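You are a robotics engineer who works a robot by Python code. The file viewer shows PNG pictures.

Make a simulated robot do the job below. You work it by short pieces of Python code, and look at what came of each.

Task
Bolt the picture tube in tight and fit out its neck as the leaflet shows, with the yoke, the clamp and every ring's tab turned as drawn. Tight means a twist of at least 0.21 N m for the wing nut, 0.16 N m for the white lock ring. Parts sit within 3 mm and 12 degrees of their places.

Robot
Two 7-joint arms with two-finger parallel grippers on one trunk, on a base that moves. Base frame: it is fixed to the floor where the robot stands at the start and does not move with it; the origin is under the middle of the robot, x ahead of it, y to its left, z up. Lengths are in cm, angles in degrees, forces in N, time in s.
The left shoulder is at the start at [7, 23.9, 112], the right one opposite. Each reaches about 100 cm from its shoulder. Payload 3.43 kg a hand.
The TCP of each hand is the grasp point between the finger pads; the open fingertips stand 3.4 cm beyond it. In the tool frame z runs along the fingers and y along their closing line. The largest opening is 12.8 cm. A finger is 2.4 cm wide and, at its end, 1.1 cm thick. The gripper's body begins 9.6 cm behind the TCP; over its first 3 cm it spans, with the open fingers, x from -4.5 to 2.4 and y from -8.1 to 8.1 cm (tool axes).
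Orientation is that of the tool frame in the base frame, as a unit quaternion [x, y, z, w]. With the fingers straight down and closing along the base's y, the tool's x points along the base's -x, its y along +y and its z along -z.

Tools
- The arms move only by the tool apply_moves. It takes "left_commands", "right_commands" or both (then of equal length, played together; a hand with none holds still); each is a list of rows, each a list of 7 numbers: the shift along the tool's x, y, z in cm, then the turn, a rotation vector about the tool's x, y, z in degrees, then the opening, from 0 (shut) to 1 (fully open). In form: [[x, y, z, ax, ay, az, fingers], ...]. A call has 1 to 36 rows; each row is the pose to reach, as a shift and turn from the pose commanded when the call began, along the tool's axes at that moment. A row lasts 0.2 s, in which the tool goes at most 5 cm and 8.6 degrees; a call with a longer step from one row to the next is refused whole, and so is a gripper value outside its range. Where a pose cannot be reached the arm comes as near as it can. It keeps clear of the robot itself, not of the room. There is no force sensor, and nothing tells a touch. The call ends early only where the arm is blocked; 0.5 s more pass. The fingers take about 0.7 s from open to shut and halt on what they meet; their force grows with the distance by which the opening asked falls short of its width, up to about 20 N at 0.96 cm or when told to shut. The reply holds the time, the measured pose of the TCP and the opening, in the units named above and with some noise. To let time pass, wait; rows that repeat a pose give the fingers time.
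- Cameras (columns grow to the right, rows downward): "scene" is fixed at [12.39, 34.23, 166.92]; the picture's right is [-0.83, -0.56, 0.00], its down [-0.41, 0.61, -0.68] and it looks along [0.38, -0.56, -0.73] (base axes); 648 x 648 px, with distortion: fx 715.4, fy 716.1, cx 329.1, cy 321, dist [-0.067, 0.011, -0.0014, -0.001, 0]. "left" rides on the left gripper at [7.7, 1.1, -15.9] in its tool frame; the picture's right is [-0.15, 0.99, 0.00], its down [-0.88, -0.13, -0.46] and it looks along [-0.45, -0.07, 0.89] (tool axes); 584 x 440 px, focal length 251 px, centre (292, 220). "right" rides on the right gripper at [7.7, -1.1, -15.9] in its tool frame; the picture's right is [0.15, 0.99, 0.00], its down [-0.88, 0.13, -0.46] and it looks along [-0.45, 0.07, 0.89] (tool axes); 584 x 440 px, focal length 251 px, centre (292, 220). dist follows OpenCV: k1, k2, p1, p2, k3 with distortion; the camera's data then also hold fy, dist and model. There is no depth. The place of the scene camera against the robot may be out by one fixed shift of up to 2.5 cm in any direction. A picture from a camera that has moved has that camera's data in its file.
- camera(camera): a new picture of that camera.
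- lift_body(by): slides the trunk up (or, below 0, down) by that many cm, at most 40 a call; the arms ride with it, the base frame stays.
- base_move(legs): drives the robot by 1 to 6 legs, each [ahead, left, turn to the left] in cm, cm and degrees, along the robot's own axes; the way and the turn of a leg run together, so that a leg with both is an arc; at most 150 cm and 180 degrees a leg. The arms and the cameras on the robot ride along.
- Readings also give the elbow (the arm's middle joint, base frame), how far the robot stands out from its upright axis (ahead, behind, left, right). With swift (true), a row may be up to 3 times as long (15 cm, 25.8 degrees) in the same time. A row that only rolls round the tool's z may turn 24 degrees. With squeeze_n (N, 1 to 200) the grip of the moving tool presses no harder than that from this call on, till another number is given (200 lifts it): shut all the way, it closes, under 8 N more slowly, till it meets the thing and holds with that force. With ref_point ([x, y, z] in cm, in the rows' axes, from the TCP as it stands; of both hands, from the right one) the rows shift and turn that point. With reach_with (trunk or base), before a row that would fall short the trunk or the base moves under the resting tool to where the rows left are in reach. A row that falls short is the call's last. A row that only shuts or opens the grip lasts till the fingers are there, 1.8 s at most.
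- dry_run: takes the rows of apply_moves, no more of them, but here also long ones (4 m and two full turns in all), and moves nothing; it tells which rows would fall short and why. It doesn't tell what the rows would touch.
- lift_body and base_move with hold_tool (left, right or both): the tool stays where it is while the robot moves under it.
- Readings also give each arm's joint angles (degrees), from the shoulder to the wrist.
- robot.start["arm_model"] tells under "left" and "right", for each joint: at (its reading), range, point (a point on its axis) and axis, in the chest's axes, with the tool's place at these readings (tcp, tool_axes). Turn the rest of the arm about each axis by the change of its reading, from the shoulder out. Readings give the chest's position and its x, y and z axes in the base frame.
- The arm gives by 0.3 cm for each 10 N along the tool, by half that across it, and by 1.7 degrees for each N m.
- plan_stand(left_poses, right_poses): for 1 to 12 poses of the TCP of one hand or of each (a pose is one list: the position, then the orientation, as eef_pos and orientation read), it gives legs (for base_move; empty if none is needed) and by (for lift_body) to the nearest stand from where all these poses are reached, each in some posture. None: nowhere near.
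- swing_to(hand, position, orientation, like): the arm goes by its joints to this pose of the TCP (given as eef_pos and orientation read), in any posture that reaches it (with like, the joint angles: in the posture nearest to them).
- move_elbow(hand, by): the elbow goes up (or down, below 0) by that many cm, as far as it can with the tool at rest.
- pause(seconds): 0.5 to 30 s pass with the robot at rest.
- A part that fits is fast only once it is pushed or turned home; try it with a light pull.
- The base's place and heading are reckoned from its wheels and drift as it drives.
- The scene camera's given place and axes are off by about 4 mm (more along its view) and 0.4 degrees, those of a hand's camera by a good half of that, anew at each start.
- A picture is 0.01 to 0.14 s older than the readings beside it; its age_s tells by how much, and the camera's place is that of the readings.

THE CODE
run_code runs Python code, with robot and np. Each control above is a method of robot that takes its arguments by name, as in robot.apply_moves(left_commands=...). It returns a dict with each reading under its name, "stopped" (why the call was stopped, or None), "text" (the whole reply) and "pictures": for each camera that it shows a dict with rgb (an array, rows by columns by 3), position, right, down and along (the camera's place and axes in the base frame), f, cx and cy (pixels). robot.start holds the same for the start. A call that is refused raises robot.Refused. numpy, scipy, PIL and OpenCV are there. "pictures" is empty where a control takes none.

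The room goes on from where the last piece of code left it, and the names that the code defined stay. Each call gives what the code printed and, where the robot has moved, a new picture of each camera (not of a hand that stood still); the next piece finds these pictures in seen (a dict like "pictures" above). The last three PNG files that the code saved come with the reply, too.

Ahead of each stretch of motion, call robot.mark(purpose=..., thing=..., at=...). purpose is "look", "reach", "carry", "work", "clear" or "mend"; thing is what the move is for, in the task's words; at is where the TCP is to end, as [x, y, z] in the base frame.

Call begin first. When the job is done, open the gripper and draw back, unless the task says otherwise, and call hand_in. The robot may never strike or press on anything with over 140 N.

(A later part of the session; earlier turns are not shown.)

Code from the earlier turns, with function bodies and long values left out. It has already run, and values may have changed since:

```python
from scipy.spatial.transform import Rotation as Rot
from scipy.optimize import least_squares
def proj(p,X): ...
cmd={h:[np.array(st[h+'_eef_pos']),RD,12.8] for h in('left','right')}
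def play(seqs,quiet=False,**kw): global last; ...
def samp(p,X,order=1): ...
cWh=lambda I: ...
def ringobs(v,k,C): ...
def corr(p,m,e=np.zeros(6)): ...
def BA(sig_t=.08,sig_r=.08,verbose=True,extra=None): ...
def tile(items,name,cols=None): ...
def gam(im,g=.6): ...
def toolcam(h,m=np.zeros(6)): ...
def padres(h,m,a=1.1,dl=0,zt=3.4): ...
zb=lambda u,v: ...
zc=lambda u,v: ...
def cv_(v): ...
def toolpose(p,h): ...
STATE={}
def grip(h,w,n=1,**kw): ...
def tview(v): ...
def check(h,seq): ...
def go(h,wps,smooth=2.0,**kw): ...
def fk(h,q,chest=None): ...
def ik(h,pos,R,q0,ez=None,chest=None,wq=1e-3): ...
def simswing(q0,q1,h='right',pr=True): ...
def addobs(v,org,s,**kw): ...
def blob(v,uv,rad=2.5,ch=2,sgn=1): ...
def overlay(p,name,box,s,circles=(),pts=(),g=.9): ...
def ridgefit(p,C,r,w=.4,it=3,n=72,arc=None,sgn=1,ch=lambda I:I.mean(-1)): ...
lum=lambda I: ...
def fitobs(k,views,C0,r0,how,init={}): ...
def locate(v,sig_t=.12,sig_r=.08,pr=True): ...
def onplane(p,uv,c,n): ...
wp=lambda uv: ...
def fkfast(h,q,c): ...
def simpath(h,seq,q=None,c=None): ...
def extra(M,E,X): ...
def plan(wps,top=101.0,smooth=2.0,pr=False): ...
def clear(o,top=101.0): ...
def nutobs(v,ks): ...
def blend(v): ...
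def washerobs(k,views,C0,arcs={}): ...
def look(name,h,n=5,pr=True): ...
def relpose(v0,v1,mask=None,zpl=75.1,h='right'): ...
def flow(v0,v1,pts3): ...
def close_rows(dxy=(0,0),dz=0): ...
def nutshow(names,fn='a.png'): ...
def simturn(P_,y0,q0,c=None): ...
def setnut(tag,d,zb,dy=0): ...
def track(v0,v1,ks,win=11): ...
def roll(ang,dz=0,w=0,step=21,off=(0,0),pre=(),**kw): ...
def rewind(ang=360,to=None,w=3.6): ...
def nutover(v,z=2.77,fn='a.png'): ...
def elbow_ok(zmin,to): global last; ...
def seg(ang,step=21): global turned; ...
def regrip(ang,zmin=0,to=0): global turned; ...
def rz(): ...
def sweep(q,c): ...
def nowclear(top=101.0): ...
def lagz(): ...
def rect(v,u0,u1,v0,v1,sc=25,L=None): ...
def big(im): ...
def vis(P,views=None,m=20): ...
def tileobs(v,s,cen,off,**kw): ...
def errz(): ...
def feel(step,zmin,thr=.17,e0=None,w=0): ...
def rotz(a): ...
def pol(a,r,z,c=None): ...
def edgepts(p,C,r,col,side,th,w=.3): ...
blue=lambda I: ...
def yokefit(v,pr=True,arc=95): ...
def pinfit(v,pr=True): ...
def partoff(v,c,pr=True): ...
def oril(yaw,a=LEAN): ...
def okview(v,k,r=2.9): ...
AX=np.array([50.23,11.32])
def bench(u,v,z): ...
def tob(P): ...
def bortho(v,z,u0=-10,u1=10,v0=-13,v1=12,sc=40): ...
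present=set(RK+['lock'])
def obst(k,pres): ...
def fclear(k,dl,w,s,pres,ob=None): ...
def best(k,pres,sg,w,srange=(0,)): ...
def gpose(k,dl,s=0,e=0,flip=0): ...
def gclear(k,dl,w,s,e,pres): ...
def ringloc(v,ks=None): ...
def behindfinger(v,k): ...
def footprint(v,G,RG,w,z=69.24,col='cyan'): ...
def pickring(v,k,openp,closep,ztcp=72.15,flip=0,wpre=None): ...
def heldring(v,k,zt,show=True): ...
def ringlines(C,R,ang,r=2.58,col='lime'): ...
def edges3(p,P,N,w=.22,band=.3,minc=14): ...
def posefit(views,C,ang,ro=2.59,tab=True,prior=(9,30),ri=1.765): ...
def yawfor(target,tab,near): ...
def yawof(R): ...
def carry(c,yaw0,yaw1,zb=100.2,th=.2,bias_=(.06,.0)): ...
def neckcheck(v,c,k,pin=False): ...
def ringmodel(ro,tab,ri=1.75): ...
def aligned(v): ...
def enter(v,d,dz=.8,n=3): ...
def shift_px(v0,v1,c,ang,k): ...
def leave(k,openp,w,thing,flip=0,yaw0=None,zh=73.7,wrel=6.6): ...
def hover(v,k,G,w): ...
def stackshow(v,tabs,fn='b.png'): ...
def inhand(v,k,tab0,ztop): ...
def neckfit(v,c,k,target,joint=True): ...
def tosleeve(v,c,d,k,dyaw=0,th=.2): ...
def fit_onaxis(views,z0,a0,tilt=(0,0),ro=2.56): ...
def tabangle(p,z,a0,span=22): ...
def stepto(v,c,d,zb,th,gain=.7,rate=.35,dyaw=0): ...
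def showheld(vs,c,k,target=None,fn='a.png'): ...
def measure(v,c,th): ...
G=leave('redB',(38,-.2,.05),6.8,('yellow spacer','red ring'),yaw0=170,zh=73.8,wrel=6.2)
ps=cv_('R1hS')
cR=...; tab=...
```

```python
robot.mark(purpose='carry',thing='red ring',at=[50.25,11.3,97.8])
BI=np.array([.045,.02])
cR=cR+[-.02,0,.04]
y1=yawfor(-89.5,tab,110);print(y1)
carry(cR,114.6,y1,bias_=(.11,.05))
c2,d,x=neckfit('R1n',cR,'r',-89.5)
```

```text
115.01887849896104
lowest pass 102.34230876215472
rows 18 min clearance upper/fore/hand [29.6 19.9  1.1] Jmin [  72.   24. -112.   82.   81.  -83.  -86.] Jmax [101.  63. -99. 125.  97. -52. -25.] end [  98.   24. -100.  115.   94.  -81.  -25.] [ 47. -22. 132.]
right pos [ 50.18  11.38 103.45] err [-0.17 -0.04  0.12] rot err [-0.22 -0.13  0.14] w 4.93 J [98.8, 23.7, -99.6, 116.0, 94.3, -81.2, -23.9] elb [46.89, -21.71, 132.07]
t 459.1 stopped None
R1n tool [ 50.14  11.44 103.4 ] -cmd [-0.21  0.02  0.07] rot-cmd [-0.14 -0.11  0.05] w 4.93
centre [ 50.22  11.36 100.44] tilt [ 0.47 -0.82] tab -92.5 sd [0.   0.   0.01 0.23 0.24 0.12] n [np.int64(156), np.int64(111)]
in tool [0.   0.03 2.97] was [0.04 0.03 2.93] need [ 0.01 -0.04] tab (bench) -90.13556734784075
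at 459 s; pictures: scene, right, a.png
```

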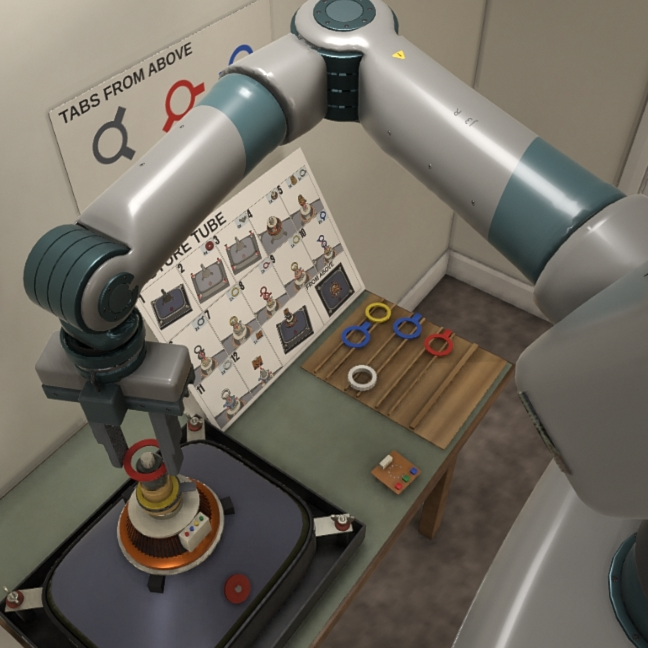

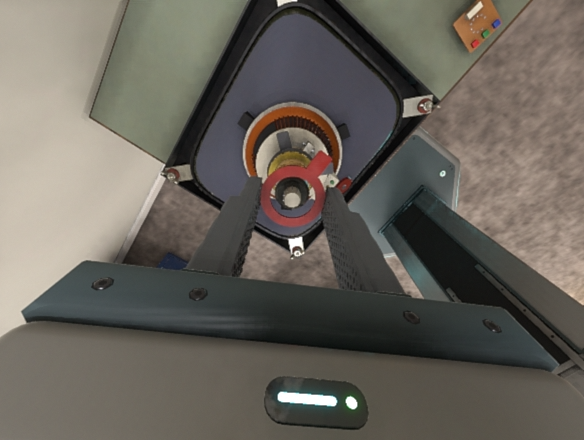

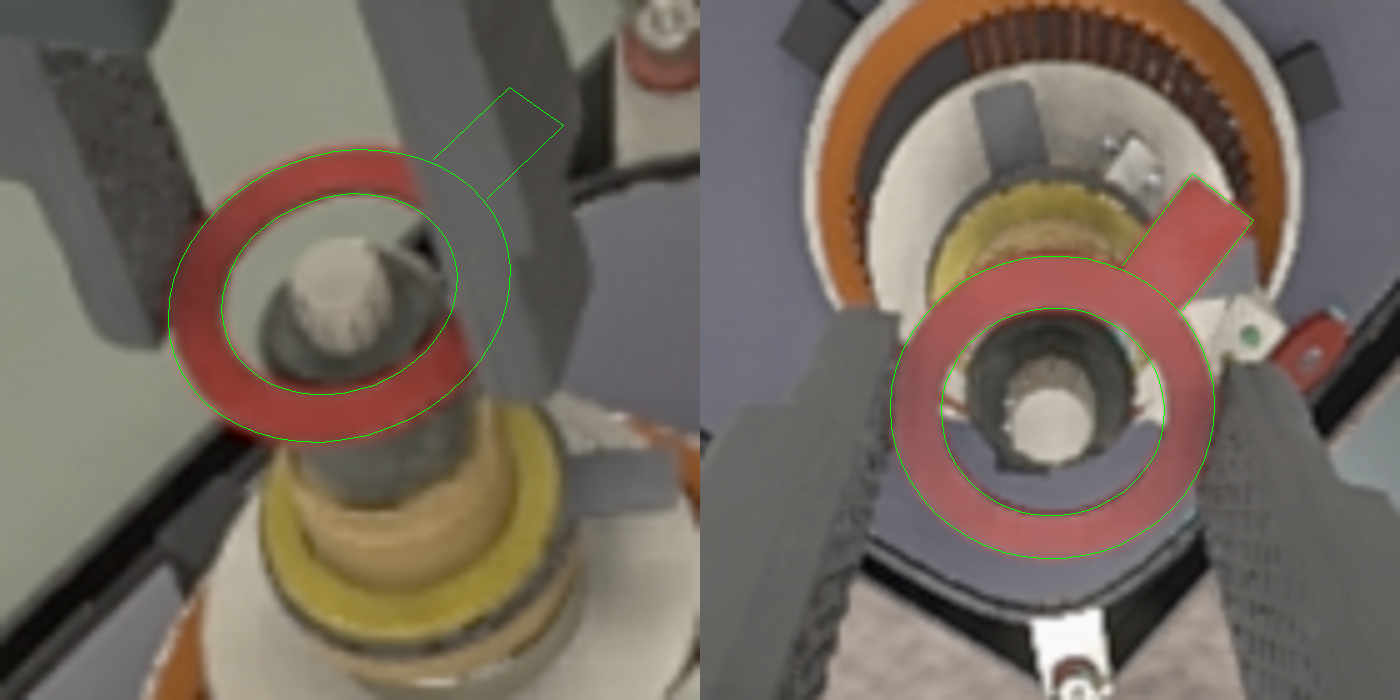

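```python
COL={'r':lambda I:I[...,0]-.5*(I[...,1]+I[...,2]),'b':lambda I:I[...,2]-.5*(I[...,1]+I[...,0]),'y':lambda I:.5*(I[...,0]+I[...,1])-I[...,2]}
def heldtilt(v,c,k,tabw):
    """tilt of the held ring from the edges that both cameras see"""
    ph=aligned(v);ps=cv_(v+'S');t,R=toolpose(ph,'right');C=t+R.apply(c);w_=STATE[v][3];tb=k[0]!='y';ro=2.57 if tb else 2.39
    P0,N0=ringmodel(ro,tb,1.75);P0=P0[72:];N0=N0[72:];x0=np.r_[C,0,0,tabw-2.4 if tb else 0];x=x0.copy()
    Rx=lambda x:Rot.from_rotvec(np.radians([x[3],x[4],0]))*Rot.from_euler('z',x[5],degrees=True)
    for it in range(4):
        D=[]
        for p in (ph,ps):
            P=x[:3]+Rx(x).apply(P0);N=Rx(x).apply(N0);s=np.linspace(-.35,.35,36);I=COL[k[0]](samp(p,P[:,None]+N[:,None]*s[None,:,None],3))
            hi=I[:,:4].mean(1);lo=I[:,-4:].mean(1);tt=(I-lo[:,None])/(hi-lo+1e-6)[:,None];j=np.clip(np.argmax(tt<.5,1),1,35);ii=np.arange(len(j))
            e=s[j-1]+(s[1]-s[0])*(tt[ii,j-1]-.5)/(tt[ii,j-1]-tt[ii,j]+1e-9);ok=(hi-lo>.45*np.percentile(hi,70))&(hi>25)
            dv=p['position']-P;dv/=np.linalg.norm(dv,axis=1)[:,None];sv=np.clip(((AX-P[:,:2])*dv[:,:2]).sum(1)/(dv[:,:2]**2).sum(1),0,None)
            for f_ in (1,.8,1.2):
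                Q=P+dv*sv[:,None]*f_;ok&=~((np.linalg.norm(Q[:,:2]-AX,axis=1)<1.9)&(Q[:,2]<101.5))
            for L in np.linspace(0,16,33):
                q=R.inv().apply(P+dv*L-t);ok&=~((np.abs(q[:,0])<1.45)&(np.abs(q[:,1])>w_/2-.3)&(np.abs(q[:,1])<w_/2+2.2)&(q[:,2]>-9.6))
            th_=.2 if tb else .4;side=(N*dv).sum(1)>0
            u=proj(p,P[ok]+N[ok]*e[ok,None]).reshape(-1,2);tg=(proj(p,P[ok]+.05*np.cross(Rx(x).apply([0,0,1]),N[ok]))-proj(p,P[ok])).reshape(-1,2);n=np.c_[tg[:,1],-tg[:,0]];n/=np.linalg.norm(n,axis=1)[:,None]
            D.append((p,(P0-np.outer(side,[0,0,th_*.8]))[ok],u,n))
        f=least_squares(lambda x:np.concatenate([((proj(p,x[:3]+Rx(x).apply(Pm)).reshape(-1,2)-u)*n).sum(1)/.25 for p,Pm,u,n in D]+[(x-x0)/[.05,.05,.12,8,8,3]]),x,loss='cauchy');x=f.x
    hi_=np.degrees(np.arctan2(x[3],-x[4]))
    print(v,'shift in hand',(x[:3]-C).round(2),'tilt %.1f high side %.0f'%(np.hypot(x[3],x[4]),hi_),'tab %.1f'%(x[5]+2.4),[len(d[1]) for d in D]);return x
cR=np.array([.025,.03,2.94])
heldtilt('R1n',cR,'r',-90)
d=stepto('R1a',cR,d+BI,96.85,.2,rate=1.2)+BI
if np.linalg.norm(d)<.14:
    d=stepto('R1b',cR,d,95.9,.2)+BI
    heldtilt('R1b',cR,'r',-90)
    showheld(['R1a','R1b'],cR,'r',-90)
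print(d)
```

```text
R1n shift in hand [ 0.01 -0.01  0.02] tilt 0.2 high side 33 tab -90.1 [57, 33]
right pos [50.41 11.48 99.88] err [ 0.03  0.08 -0.17] rot err [-0.22 -0.13  0.14] w 4.93 J [96.6, 23.3, -102.2, 115.7, 91.1, -78.9, -23.5] elb [47.56, -21.77, 130.32]
t 460.2 stopped None
R1a need [-0.04 -0.06] underside z 96.78 errz -0.17 w 4.93
right pos [50.25 11.39 99.03] err [-0.14  0.01 -0.07] rot err [-0.22 -0.13  0.14] w 4.93 J [95.7, 23.3, -102.7, 115.5, 89.9, -78.5, -23.5] elb [47.44, -21.7, 129.57]
t 461.1 stopped None
R1b need [-0.12 -0.  ] underside z 95.92 errz -0.07 w 4.93
R1b shift in hand [-0.04  0.   -0.15] tilt 10.4 high side 105 tab -91.5 [38, 22]
[-0.07  0.02]
at 461 s; pictures: scene, right, a.png
```

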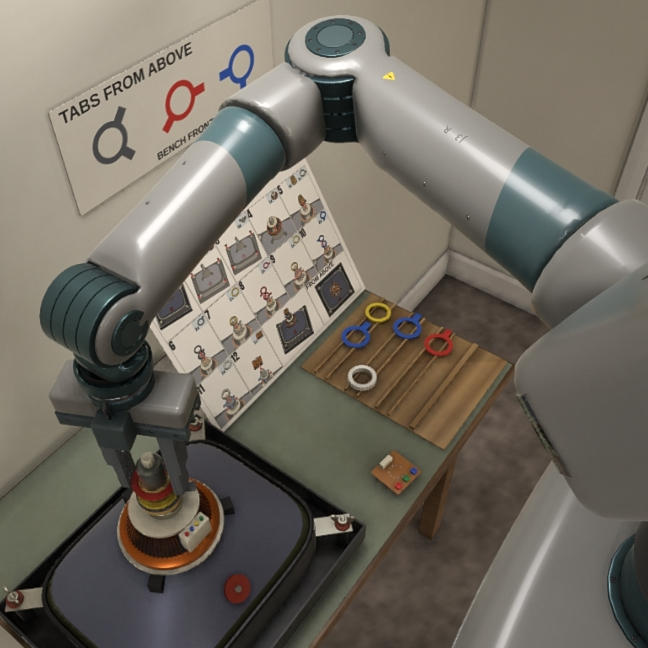

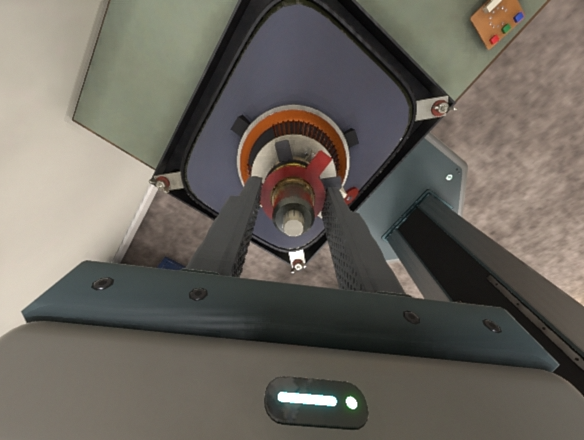

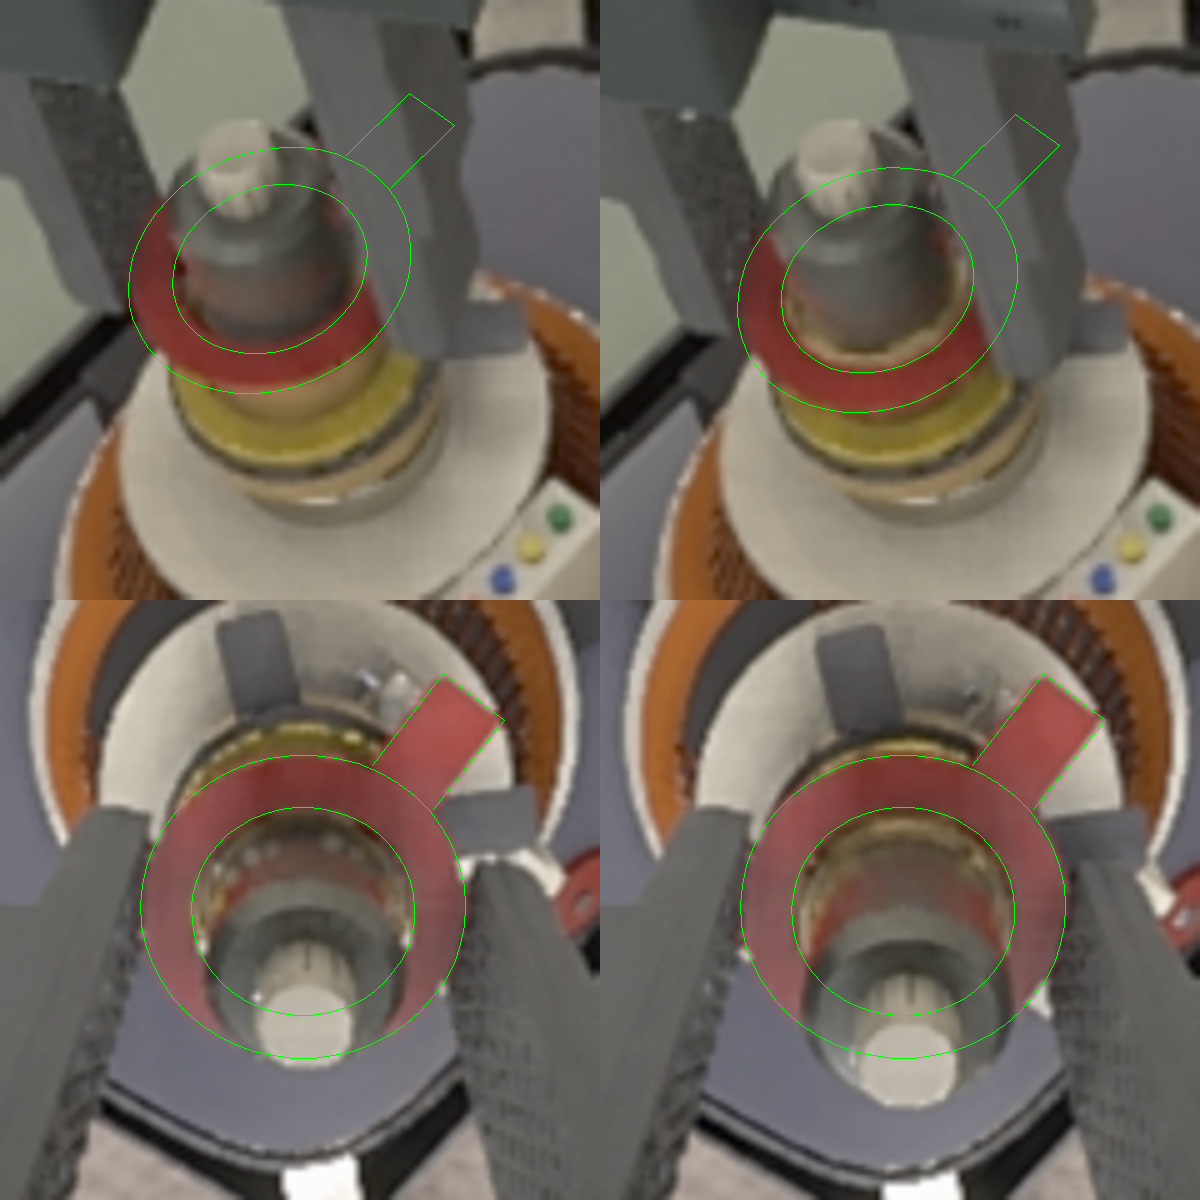

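```python
def tabmove(v0,v1,c,k,tab):
    """shift (cm, tool x and y) of the tab's end in the hand picture; a pivot in the pads shows here"""
    o=[]
    for v in (v0,v1):
        tv=tview(v);Q=Rot.from_euler('z',tab,degrees=True);e=[]
        for P,N in (([4.2,0,0],[1,0,0]),([3.7,.58,0],[0,1,0]),([3.7,-.58,0],[0,-1,0])):
            N=np.array(N,float);T_=np.cross([0,0,1],N);s=np.linspace(-.45,.45,46)
            G_=np.array(P)+N*s[None,:,None]+T_*np.linspace(-.25,.25,7)[:,None,None]
            I=COL[k[0]](samp(tv,c+Q.apply(G_.reshape(-1,3)).reshape(G_.shape),3)).mean(0);tt=(I-I[-5:].mean())/(I[:5].mean()-I[-5:].mean());j=max(1,np.argmax(tt<.5))
            e.append(s[j-1]+.02*(tt[j-1]-.5)/(tt[j-1]-tt[j]))
        o.append(Q.apply([e[0],(e[1]-e[2])/2,0])[:2])
    print('tab end moved',(o[1]-o[0]).round(3));return o[1]-o[0]
tabmove('R1n','R1b',cR,'r',tab)
d=stepto('R1c',cR,d,95.38,.2,gain=.6,rate=.2)+BI
tabmove('R1b','R1c',cR,'r',tab)
showheld(['R1b','R1c'],cR,'r',-90);print(d)
```

```text
tab end moved [-0.   -0.01]
right pos [50.16 11.36 98.73] err [-0.18 -0.03  0.15] rot err [-0.12 -0.19  0.14] w 4.93 J [95.4, 23.3, -102.8, 115.7, 89.5, -78.3, -23.1] elb [47.27, -21.59, 129.26]
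t 461.9 stopped None
R1c need [ 0.04 -0.05] underside z 95.62 errz 0.15 w 4.93
tab end moved [ 0.   -0.01]
[ 0.08 -0.03]
at 462 s; pictures: scene, right, a.png
```

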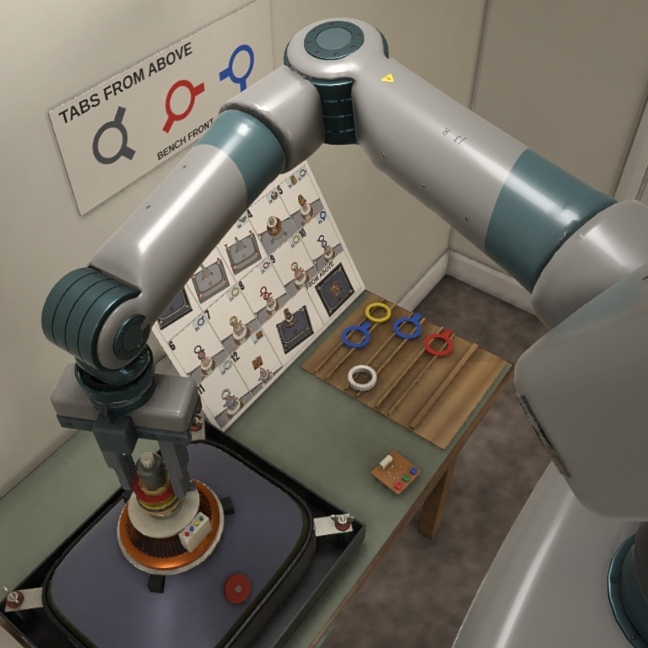

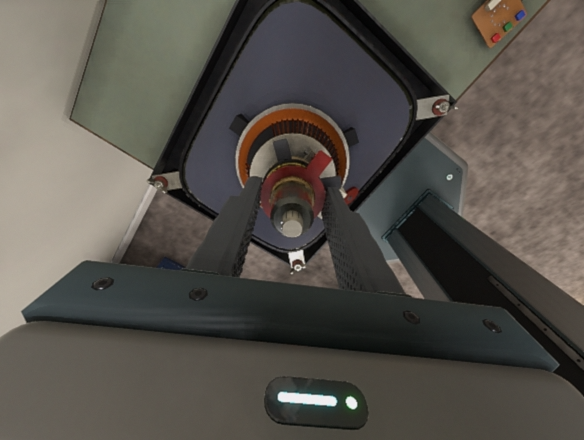

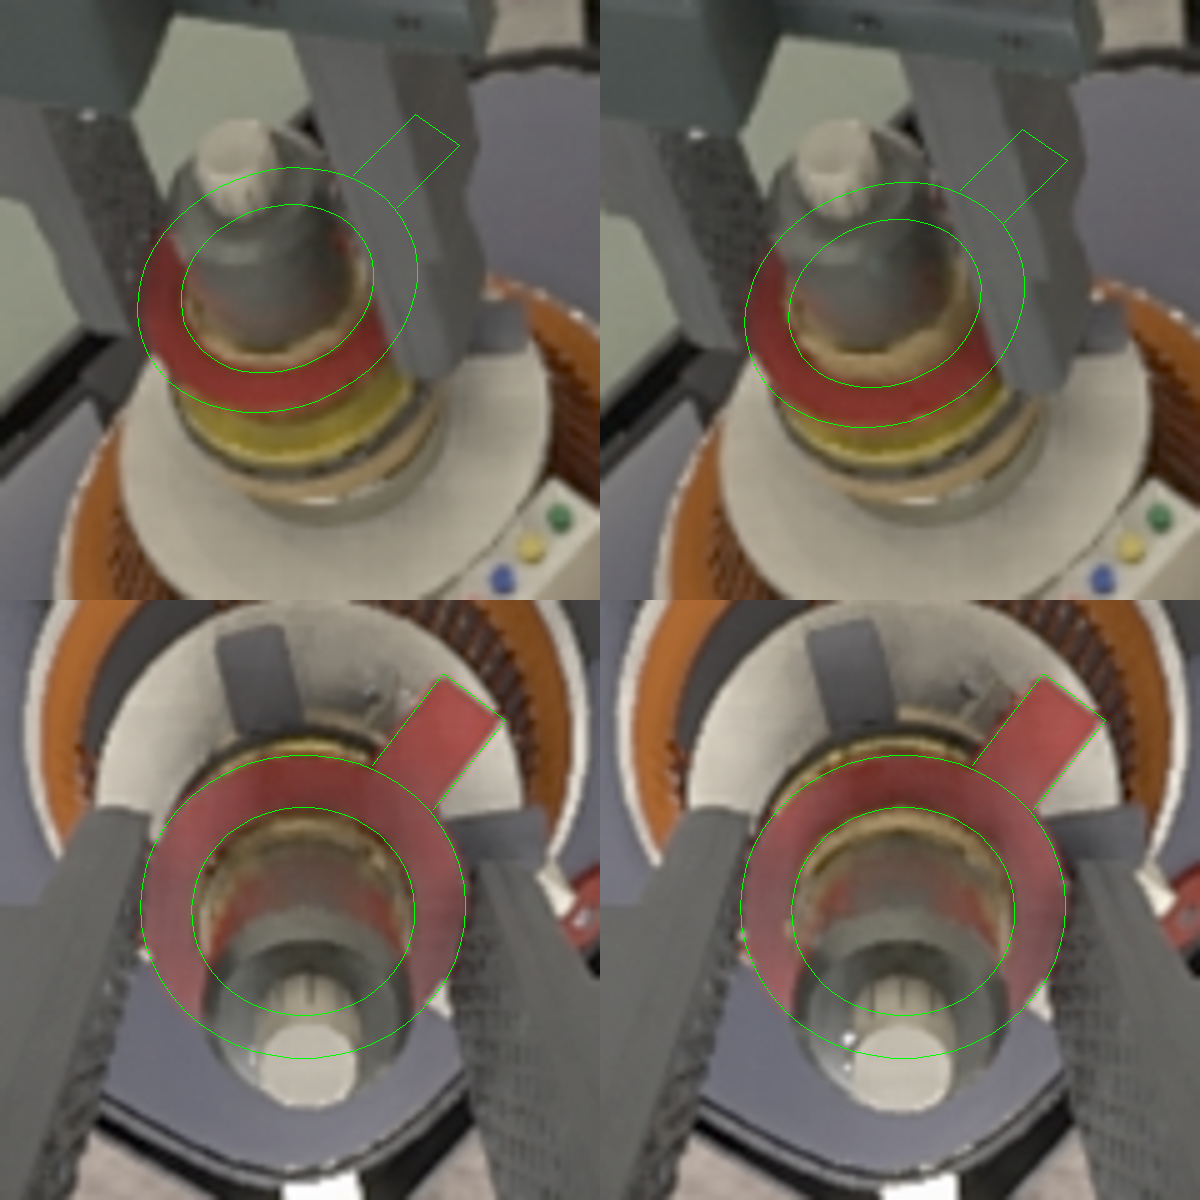

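```python
p0,R0,_=cmd['right']
play({'right':[(p0+[.04,-.02,.08],R0,0),(p0+[.08,-.035,.04],R0,0),(p0+[.06,-.03,-.05],R0,0)]})
d=measure('R1d',cR,.2)+BI;tabmove('R1b','R1d',cR,'r',tab)
```

```text
right pos [50.23 11.4  98.47] err [-0.17  0.04 -0.06] rot err [-0.22 -0.13  0.14] w 4.93 J [95.2, 23.3, -102.9, 115.5, 89.4, -78.3, -23.4] elb [47.44, -21.61, 128.97]
t 462.8 stopped None
R1d need [-0.06 -0.  ] underside z 95.36 errz -0.06 w 4.93
tab end moved [ 0.01 -0.01]
at 463 s; pictures: scene
```

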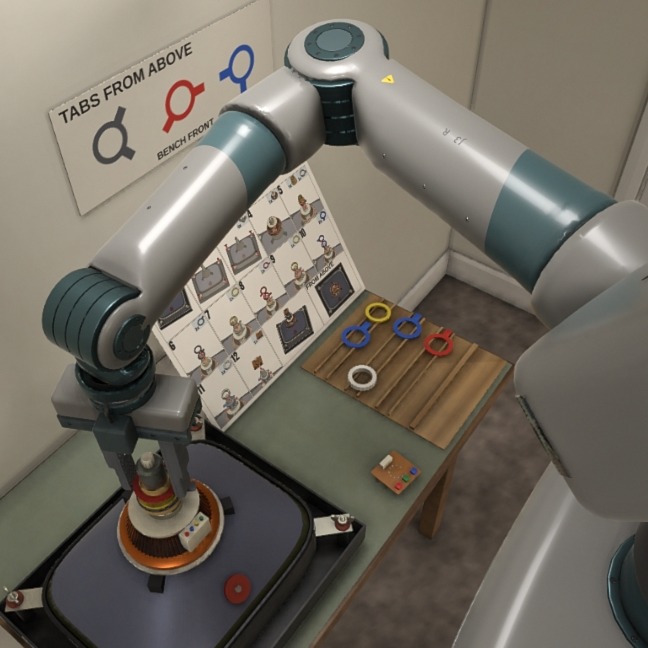

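```python
d=stepto('R1e',cR,d,94.52,.2,gain=.5,rate=.3)+BI
tabmove('R1b','R1e',cR,'r',tab)
showheld(['R1d','R1e'],cR,'r',-90)
```

```text
right pos [50.18 11.27 97.75] err [-0.22 -0.09  0.03] rot err [-0.22 -0.13  0.14] w 4.93 J [94.5, 23.2, -103.4, 115.4, 88.4, -77.9, -23.2] elb [47.5, -21.68, 128.92]
t 463.7 stopped None
R1e need [-0.03 -0.01] underside z 94.61 errz 0.03 w 4.93
tab end moved [0.01 0.01]
at 464 s; pictures: scene, right, a.png
```

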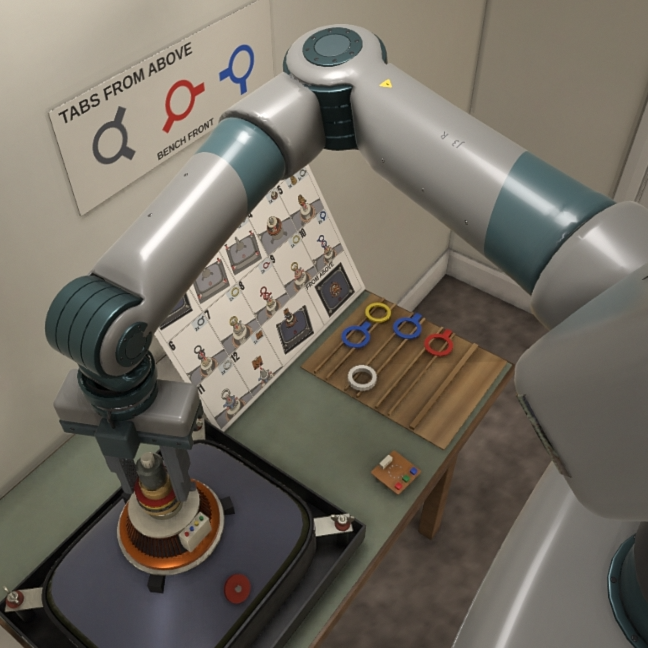

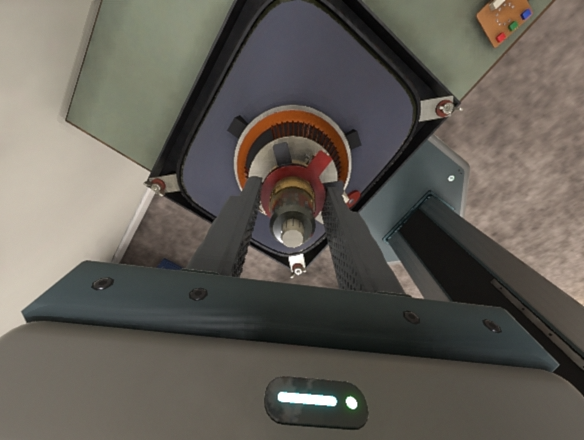

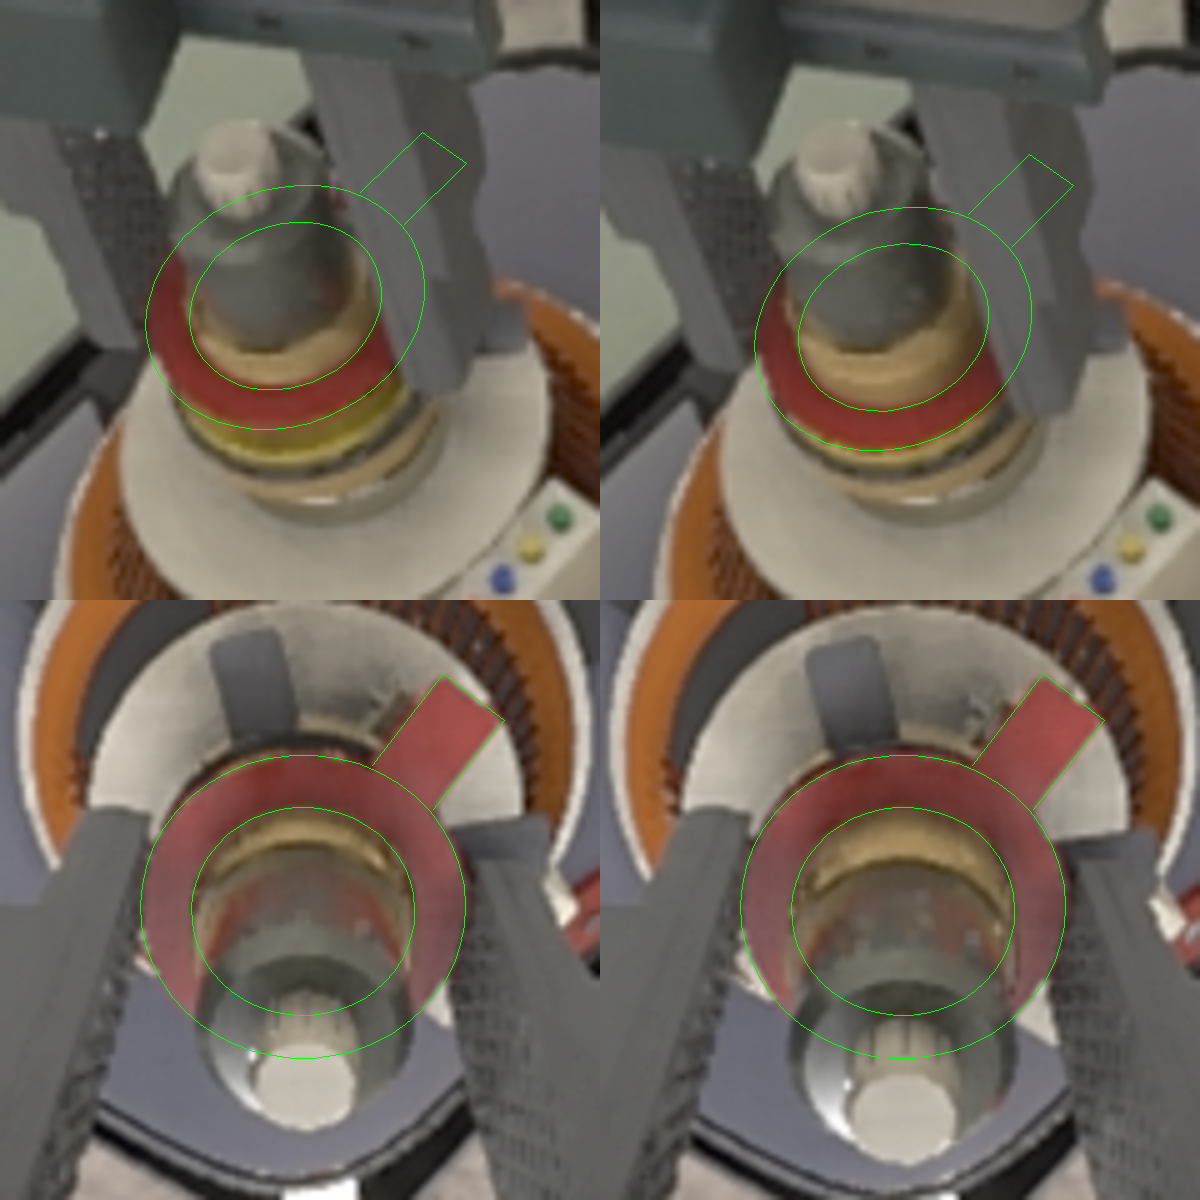

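```python
G=leave('redA',(32,.35,0),6.8,('red ring','second red ring'),yaw0=115,zh=73.6,wrel=6.4)
hover('R2h','redA',G,6.8)
ps=cv_('R2hS');print(tabangle(ps,94.6,-90),tabangle(ps,94.0,-136))
overlay(ps,'b.png',(105,440,210,545),8,[(np.r_[AX,94.6],2.57,'cyan')],ringlines(np.r_[AX,94.0],Rot.identity(),-137.9,2.56)[2:]+ringlines(np.r_[AX,94.6],Rot.identity(),-92.4,2.56)[2:],g=.8)
```

```text
lowest pass 102.94549607653232
rows 21 min clearance upper/fore/hand [26.6 15.2  1.5] Jmin [  74.   24. -120.   89.   77.  -83. -105.] Jmax [102.  81. -98. 128.  98. -44. -24.] end [  74.   77. -120.   89.   86.  -44. -105.] [ 19. -49. 121.]
right pos [ 42.01 -45.82  73.6 ] err [0.05 0.03 0.  ] rot err [-0.21 -0.14 -0.01] w 6.78 J [72.2, 77.4, -117.7, 90.0, 84.2, -44.9, -103.5] elb [18.24, -48.96, 121.25]
t 469.8 stopped None
R2h tool [ 41.99 -45.76  73.59] -cmd [ 0.03  0.09 -0.01] rot-cmd [-0.14 -0.16  0.07] w 6.78
R2h tool [ 42.02 -45.75  73.57] -cmd [ 0.06  0.1  -0.03] E [-0.03 -0.02  0.01  0.01  0.01 -0.01] {'bluA': [0.0, -0.0], 'bluB': [0.0, -0.1], 'redA': [0.1, -0.0], 'yelB': [-0.1, 0.1]}
to go [-0.09 -0.1  -4.36]
[-89.  -89.  -89.2] [-136.  -136.  -136.2]
at 470 s; pictures: scene, right, a.png, b.png
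```

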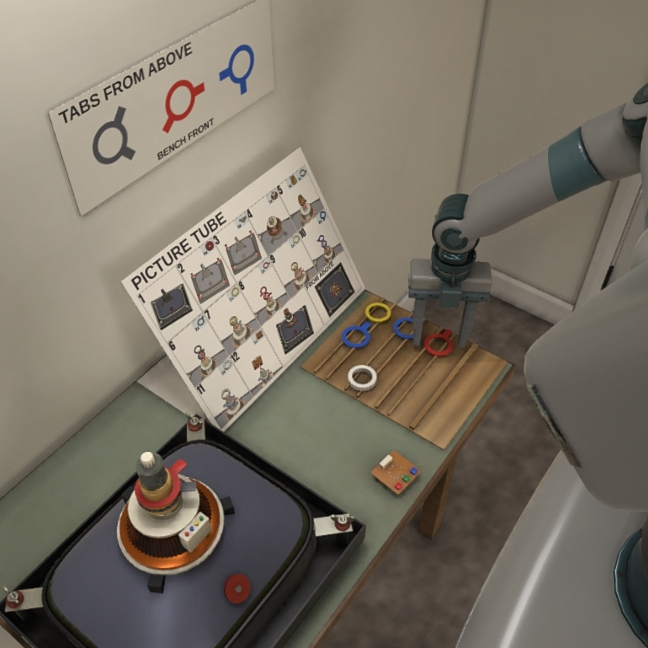

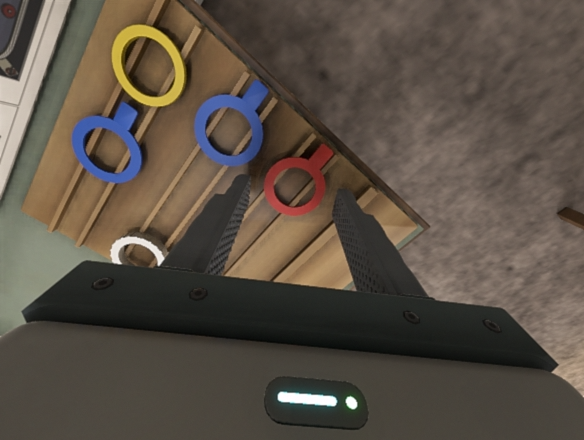

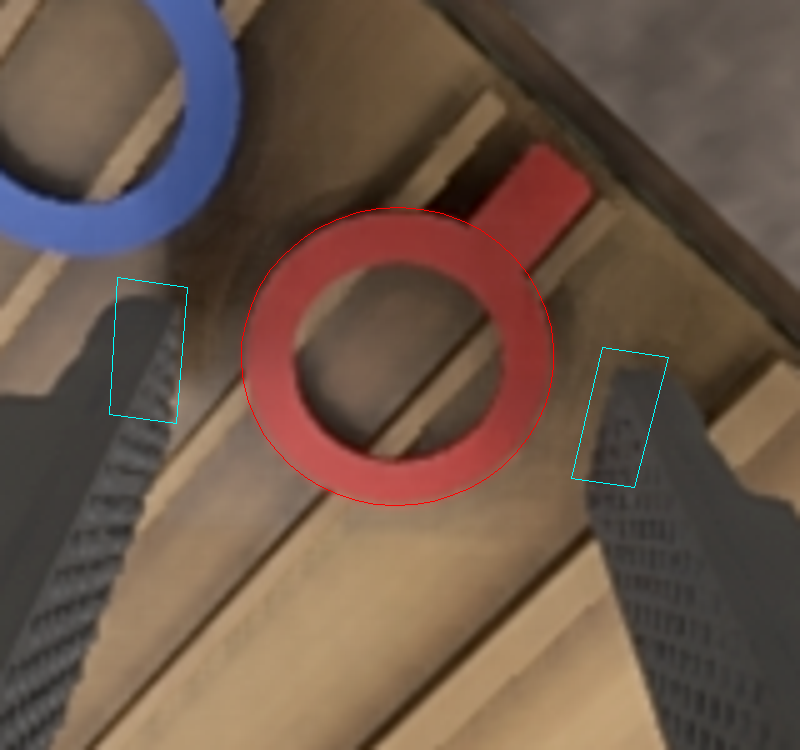

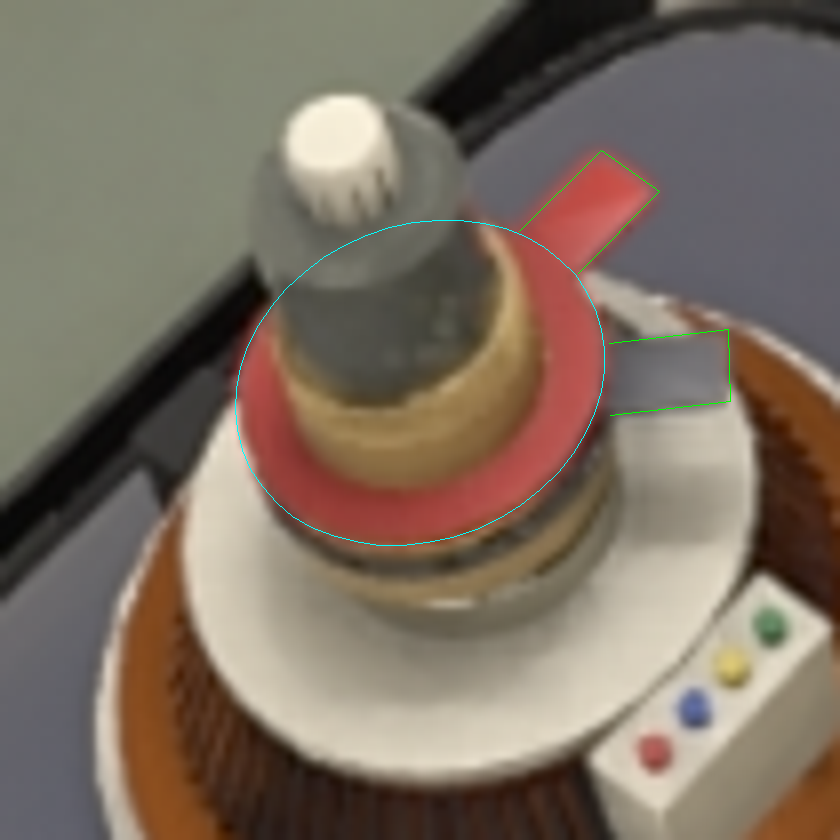

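```python
cR=None
if pickring('R2h','redA',(32,.35,0),(19,.2,0.0),wpre=5.6):
    cR,tab=inhand('R2g','redA',19,69.22)
```

```text
right pos [ 41.95 -45.82  72.24] err [0.06 0.1  0.08] rot err [-0.21 -0.14 -0.01] w 6.78 J [72.9, 75.8, -121.1, 88.1, 85.5, -42.1, -104.0] elb [19.01, -48.47, 121.01]
t 470.8 stopped None
right pos [ 42.06 -46.1   72.12] err [ 0.06 -0.07 -0.04] rot err [-0.02  0.16 -0.09] w 5.01 J [72.1, 75.8, -119.9, 87.5, 86.2, -42.6, -91.8] elb [19.18, -48.61, 120.95]
t 472.6 stopped None
R2g tool [ 42.04 -46.07  72.11] -cmd [ 0.03 -0.04 -0.05] rot-cmd [ 0.04  0.14 -0.12] w 5.01
R2g tool [ 42.09 -46.06  72.15] -cmd [ 0.08 -0.03 -0.01] E [-0.05  0.01 -0.04  0.   -0.01 -0.  ] {'bluA': [0.1, -0.0], 'bluB': [-0.0, -0.1], 'yelB': [-0.0, 0.1]}
centre [0.07 0.02 2.93] tilt [0.52 0.18] tab 17.8 sd [0.01 0.   0.01 0.56 0.39 0.18] n [np.int64(112)]
at 473 s; pictures: scene, right, a.png
```

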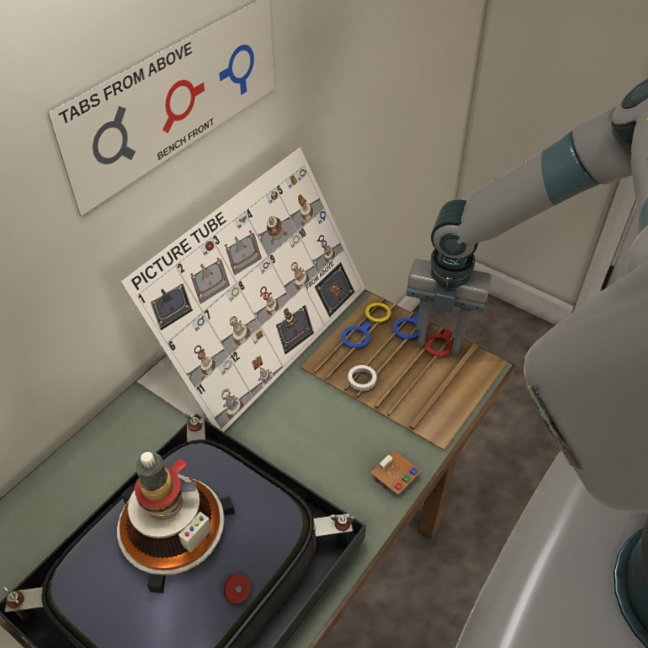

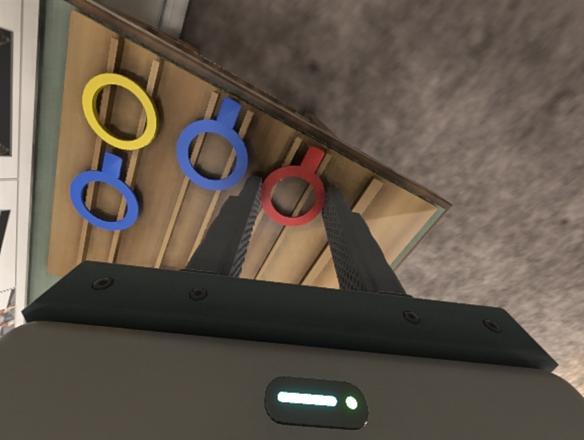

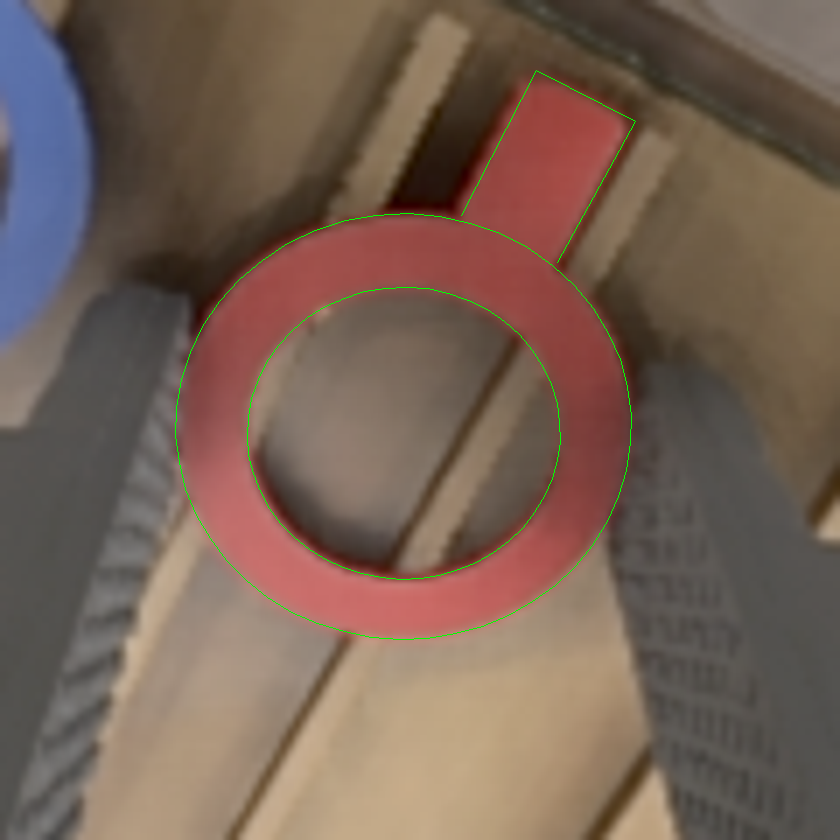

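```python
robot.mark(purpose='carry',thing='second red ring',at=[50.25,11.3,98.0])
cR=cR+[-.03,0,.03]
y1=yawfor(130.5,tab,-30);print(y1)
carry(cR,106.6,y1,bias_=(.12,.06))
c2,d,x=neckfit('R2n',cR,'r',130.5)
```

```text
-34.111921283943026
lowest pass 102.5019403126007
rows 23 min clearance upper/fore/hand [29.6 20.   0.6] Jmin [  72.   24. -120.   87.   78.  -84.  -92.] Jmax [100.  81. -98. 127.  97. -43. 124.] end [  98.   24. -100.  115.   94.  -81.  124.] [ 47. -22. 132.]
right pos [ 50.13  11.37 103.36] err [-0.24  0.03  0.  ] rot err [0.   0.   0.18] w 5.01 J [99.0, 23.8, -100.1, 115.8, 94.4, -80.6, 124.8] elb [46.88, -21.91, 132.64]
t 478.4 stopped None
R2n tool [ 50.25  11.2  103.37] -cmd [-0.11 -0.14  0.01] rot-cmd [-0.07 -0.14  0.27] w 5.01
centre [ 50.42  11.29 100.23] tilt [ 0.81 -0.2 ] tab 130.3 sd [0.01 0.01 0.02 0.28 0.26 0.22] n [np.int64(138), np.int64(139)]
in tool [-0.04 -0.    3.14] was [0.04 0.02 2.96] need [-0.19  0.03] tab (bench) 132.66819603181986
at 478 s; pictures: scene, right, a.png
```

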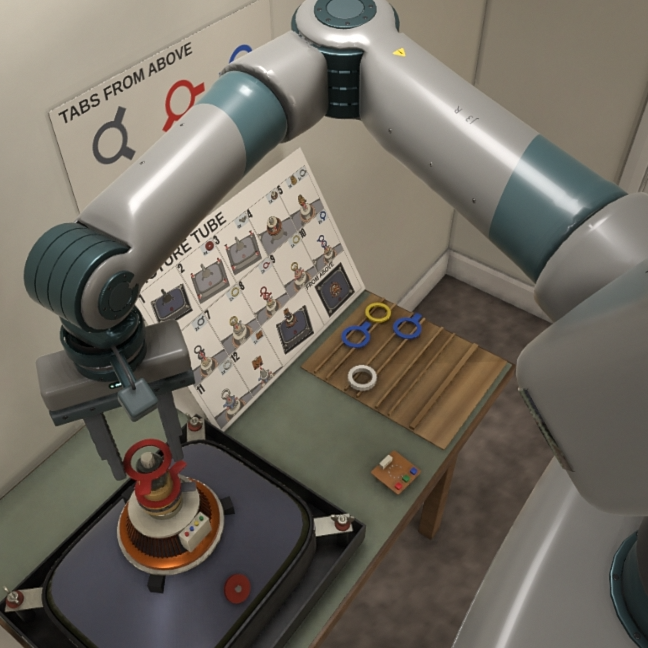

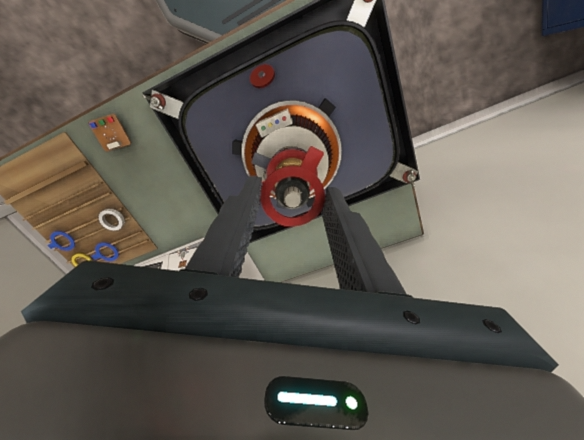

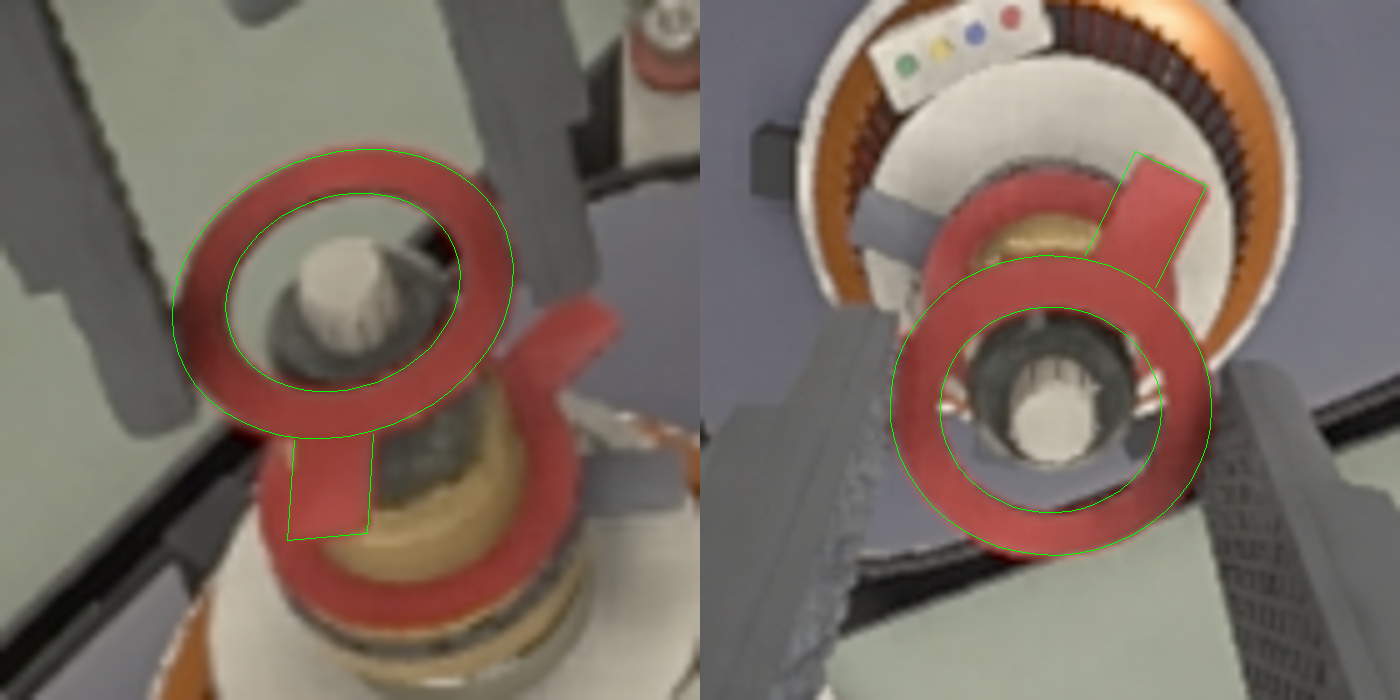

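```python
d=partoff('R2n',cR)+BI;pinfit('R2n')
tabmove('R2g','R2n',cR,'r',tab)
d=stepto('R2a',cR,d,96.85,.2,rate=1.2,dyaw=-.8)+BI
if np.linalg.norm(d)<.15:
    d=stepto('R2b',cR,d,95.9,.2)+BI
    tabmove('R2n','R2b',cR,'r',tab)
    showheld(['R2a','R2b'],cR,'r',130)
print(d)
```

```text
R2n disc [-0.13 -0.1 ] r 4.13 e 0.008 n 39
R2n rim [-0.11 -0.13] r 6.43 e 0.014 n 44
R2n need shift [-0.14 -0.03] part z 100.41
R2n pin [-0.06 -0.04] r 0.63 e 0.025 0.97
tab end moved [-0.06 -0.02]
right pos [ 50.36  11.44 100.12] err [0.06 0.11 0.05] rot err [-0.11  0.03  0.25] w 5.01 J [96.1, 23.5, -101.9, 115.6, 90.9, -79.1, 126.3] elb [47.51, -22.15, 130.45]
t 479.5 stopped None
R2a need [-0.15 -0.01] underside z 96.95 errz 0.05 w 5.01
right pos [50.16 11.41 99.07] err [-0.07  0.07 -0.05] rot err [-0.11  0.03  0.25] w 5.01 J [95.2, 23.4, -102.4, 115.6, 89.7, -78.6, 126.6] elb [47.29, -21.96, 129.45]
t 480.4 stopped None
R2b need [-0.04  0.01] underside z 95.93 errz -0.05 w 5.01
tab end moved [0. 0.]
[0.   0.03]
at 480 s; pictures: scene, right, a.png
```

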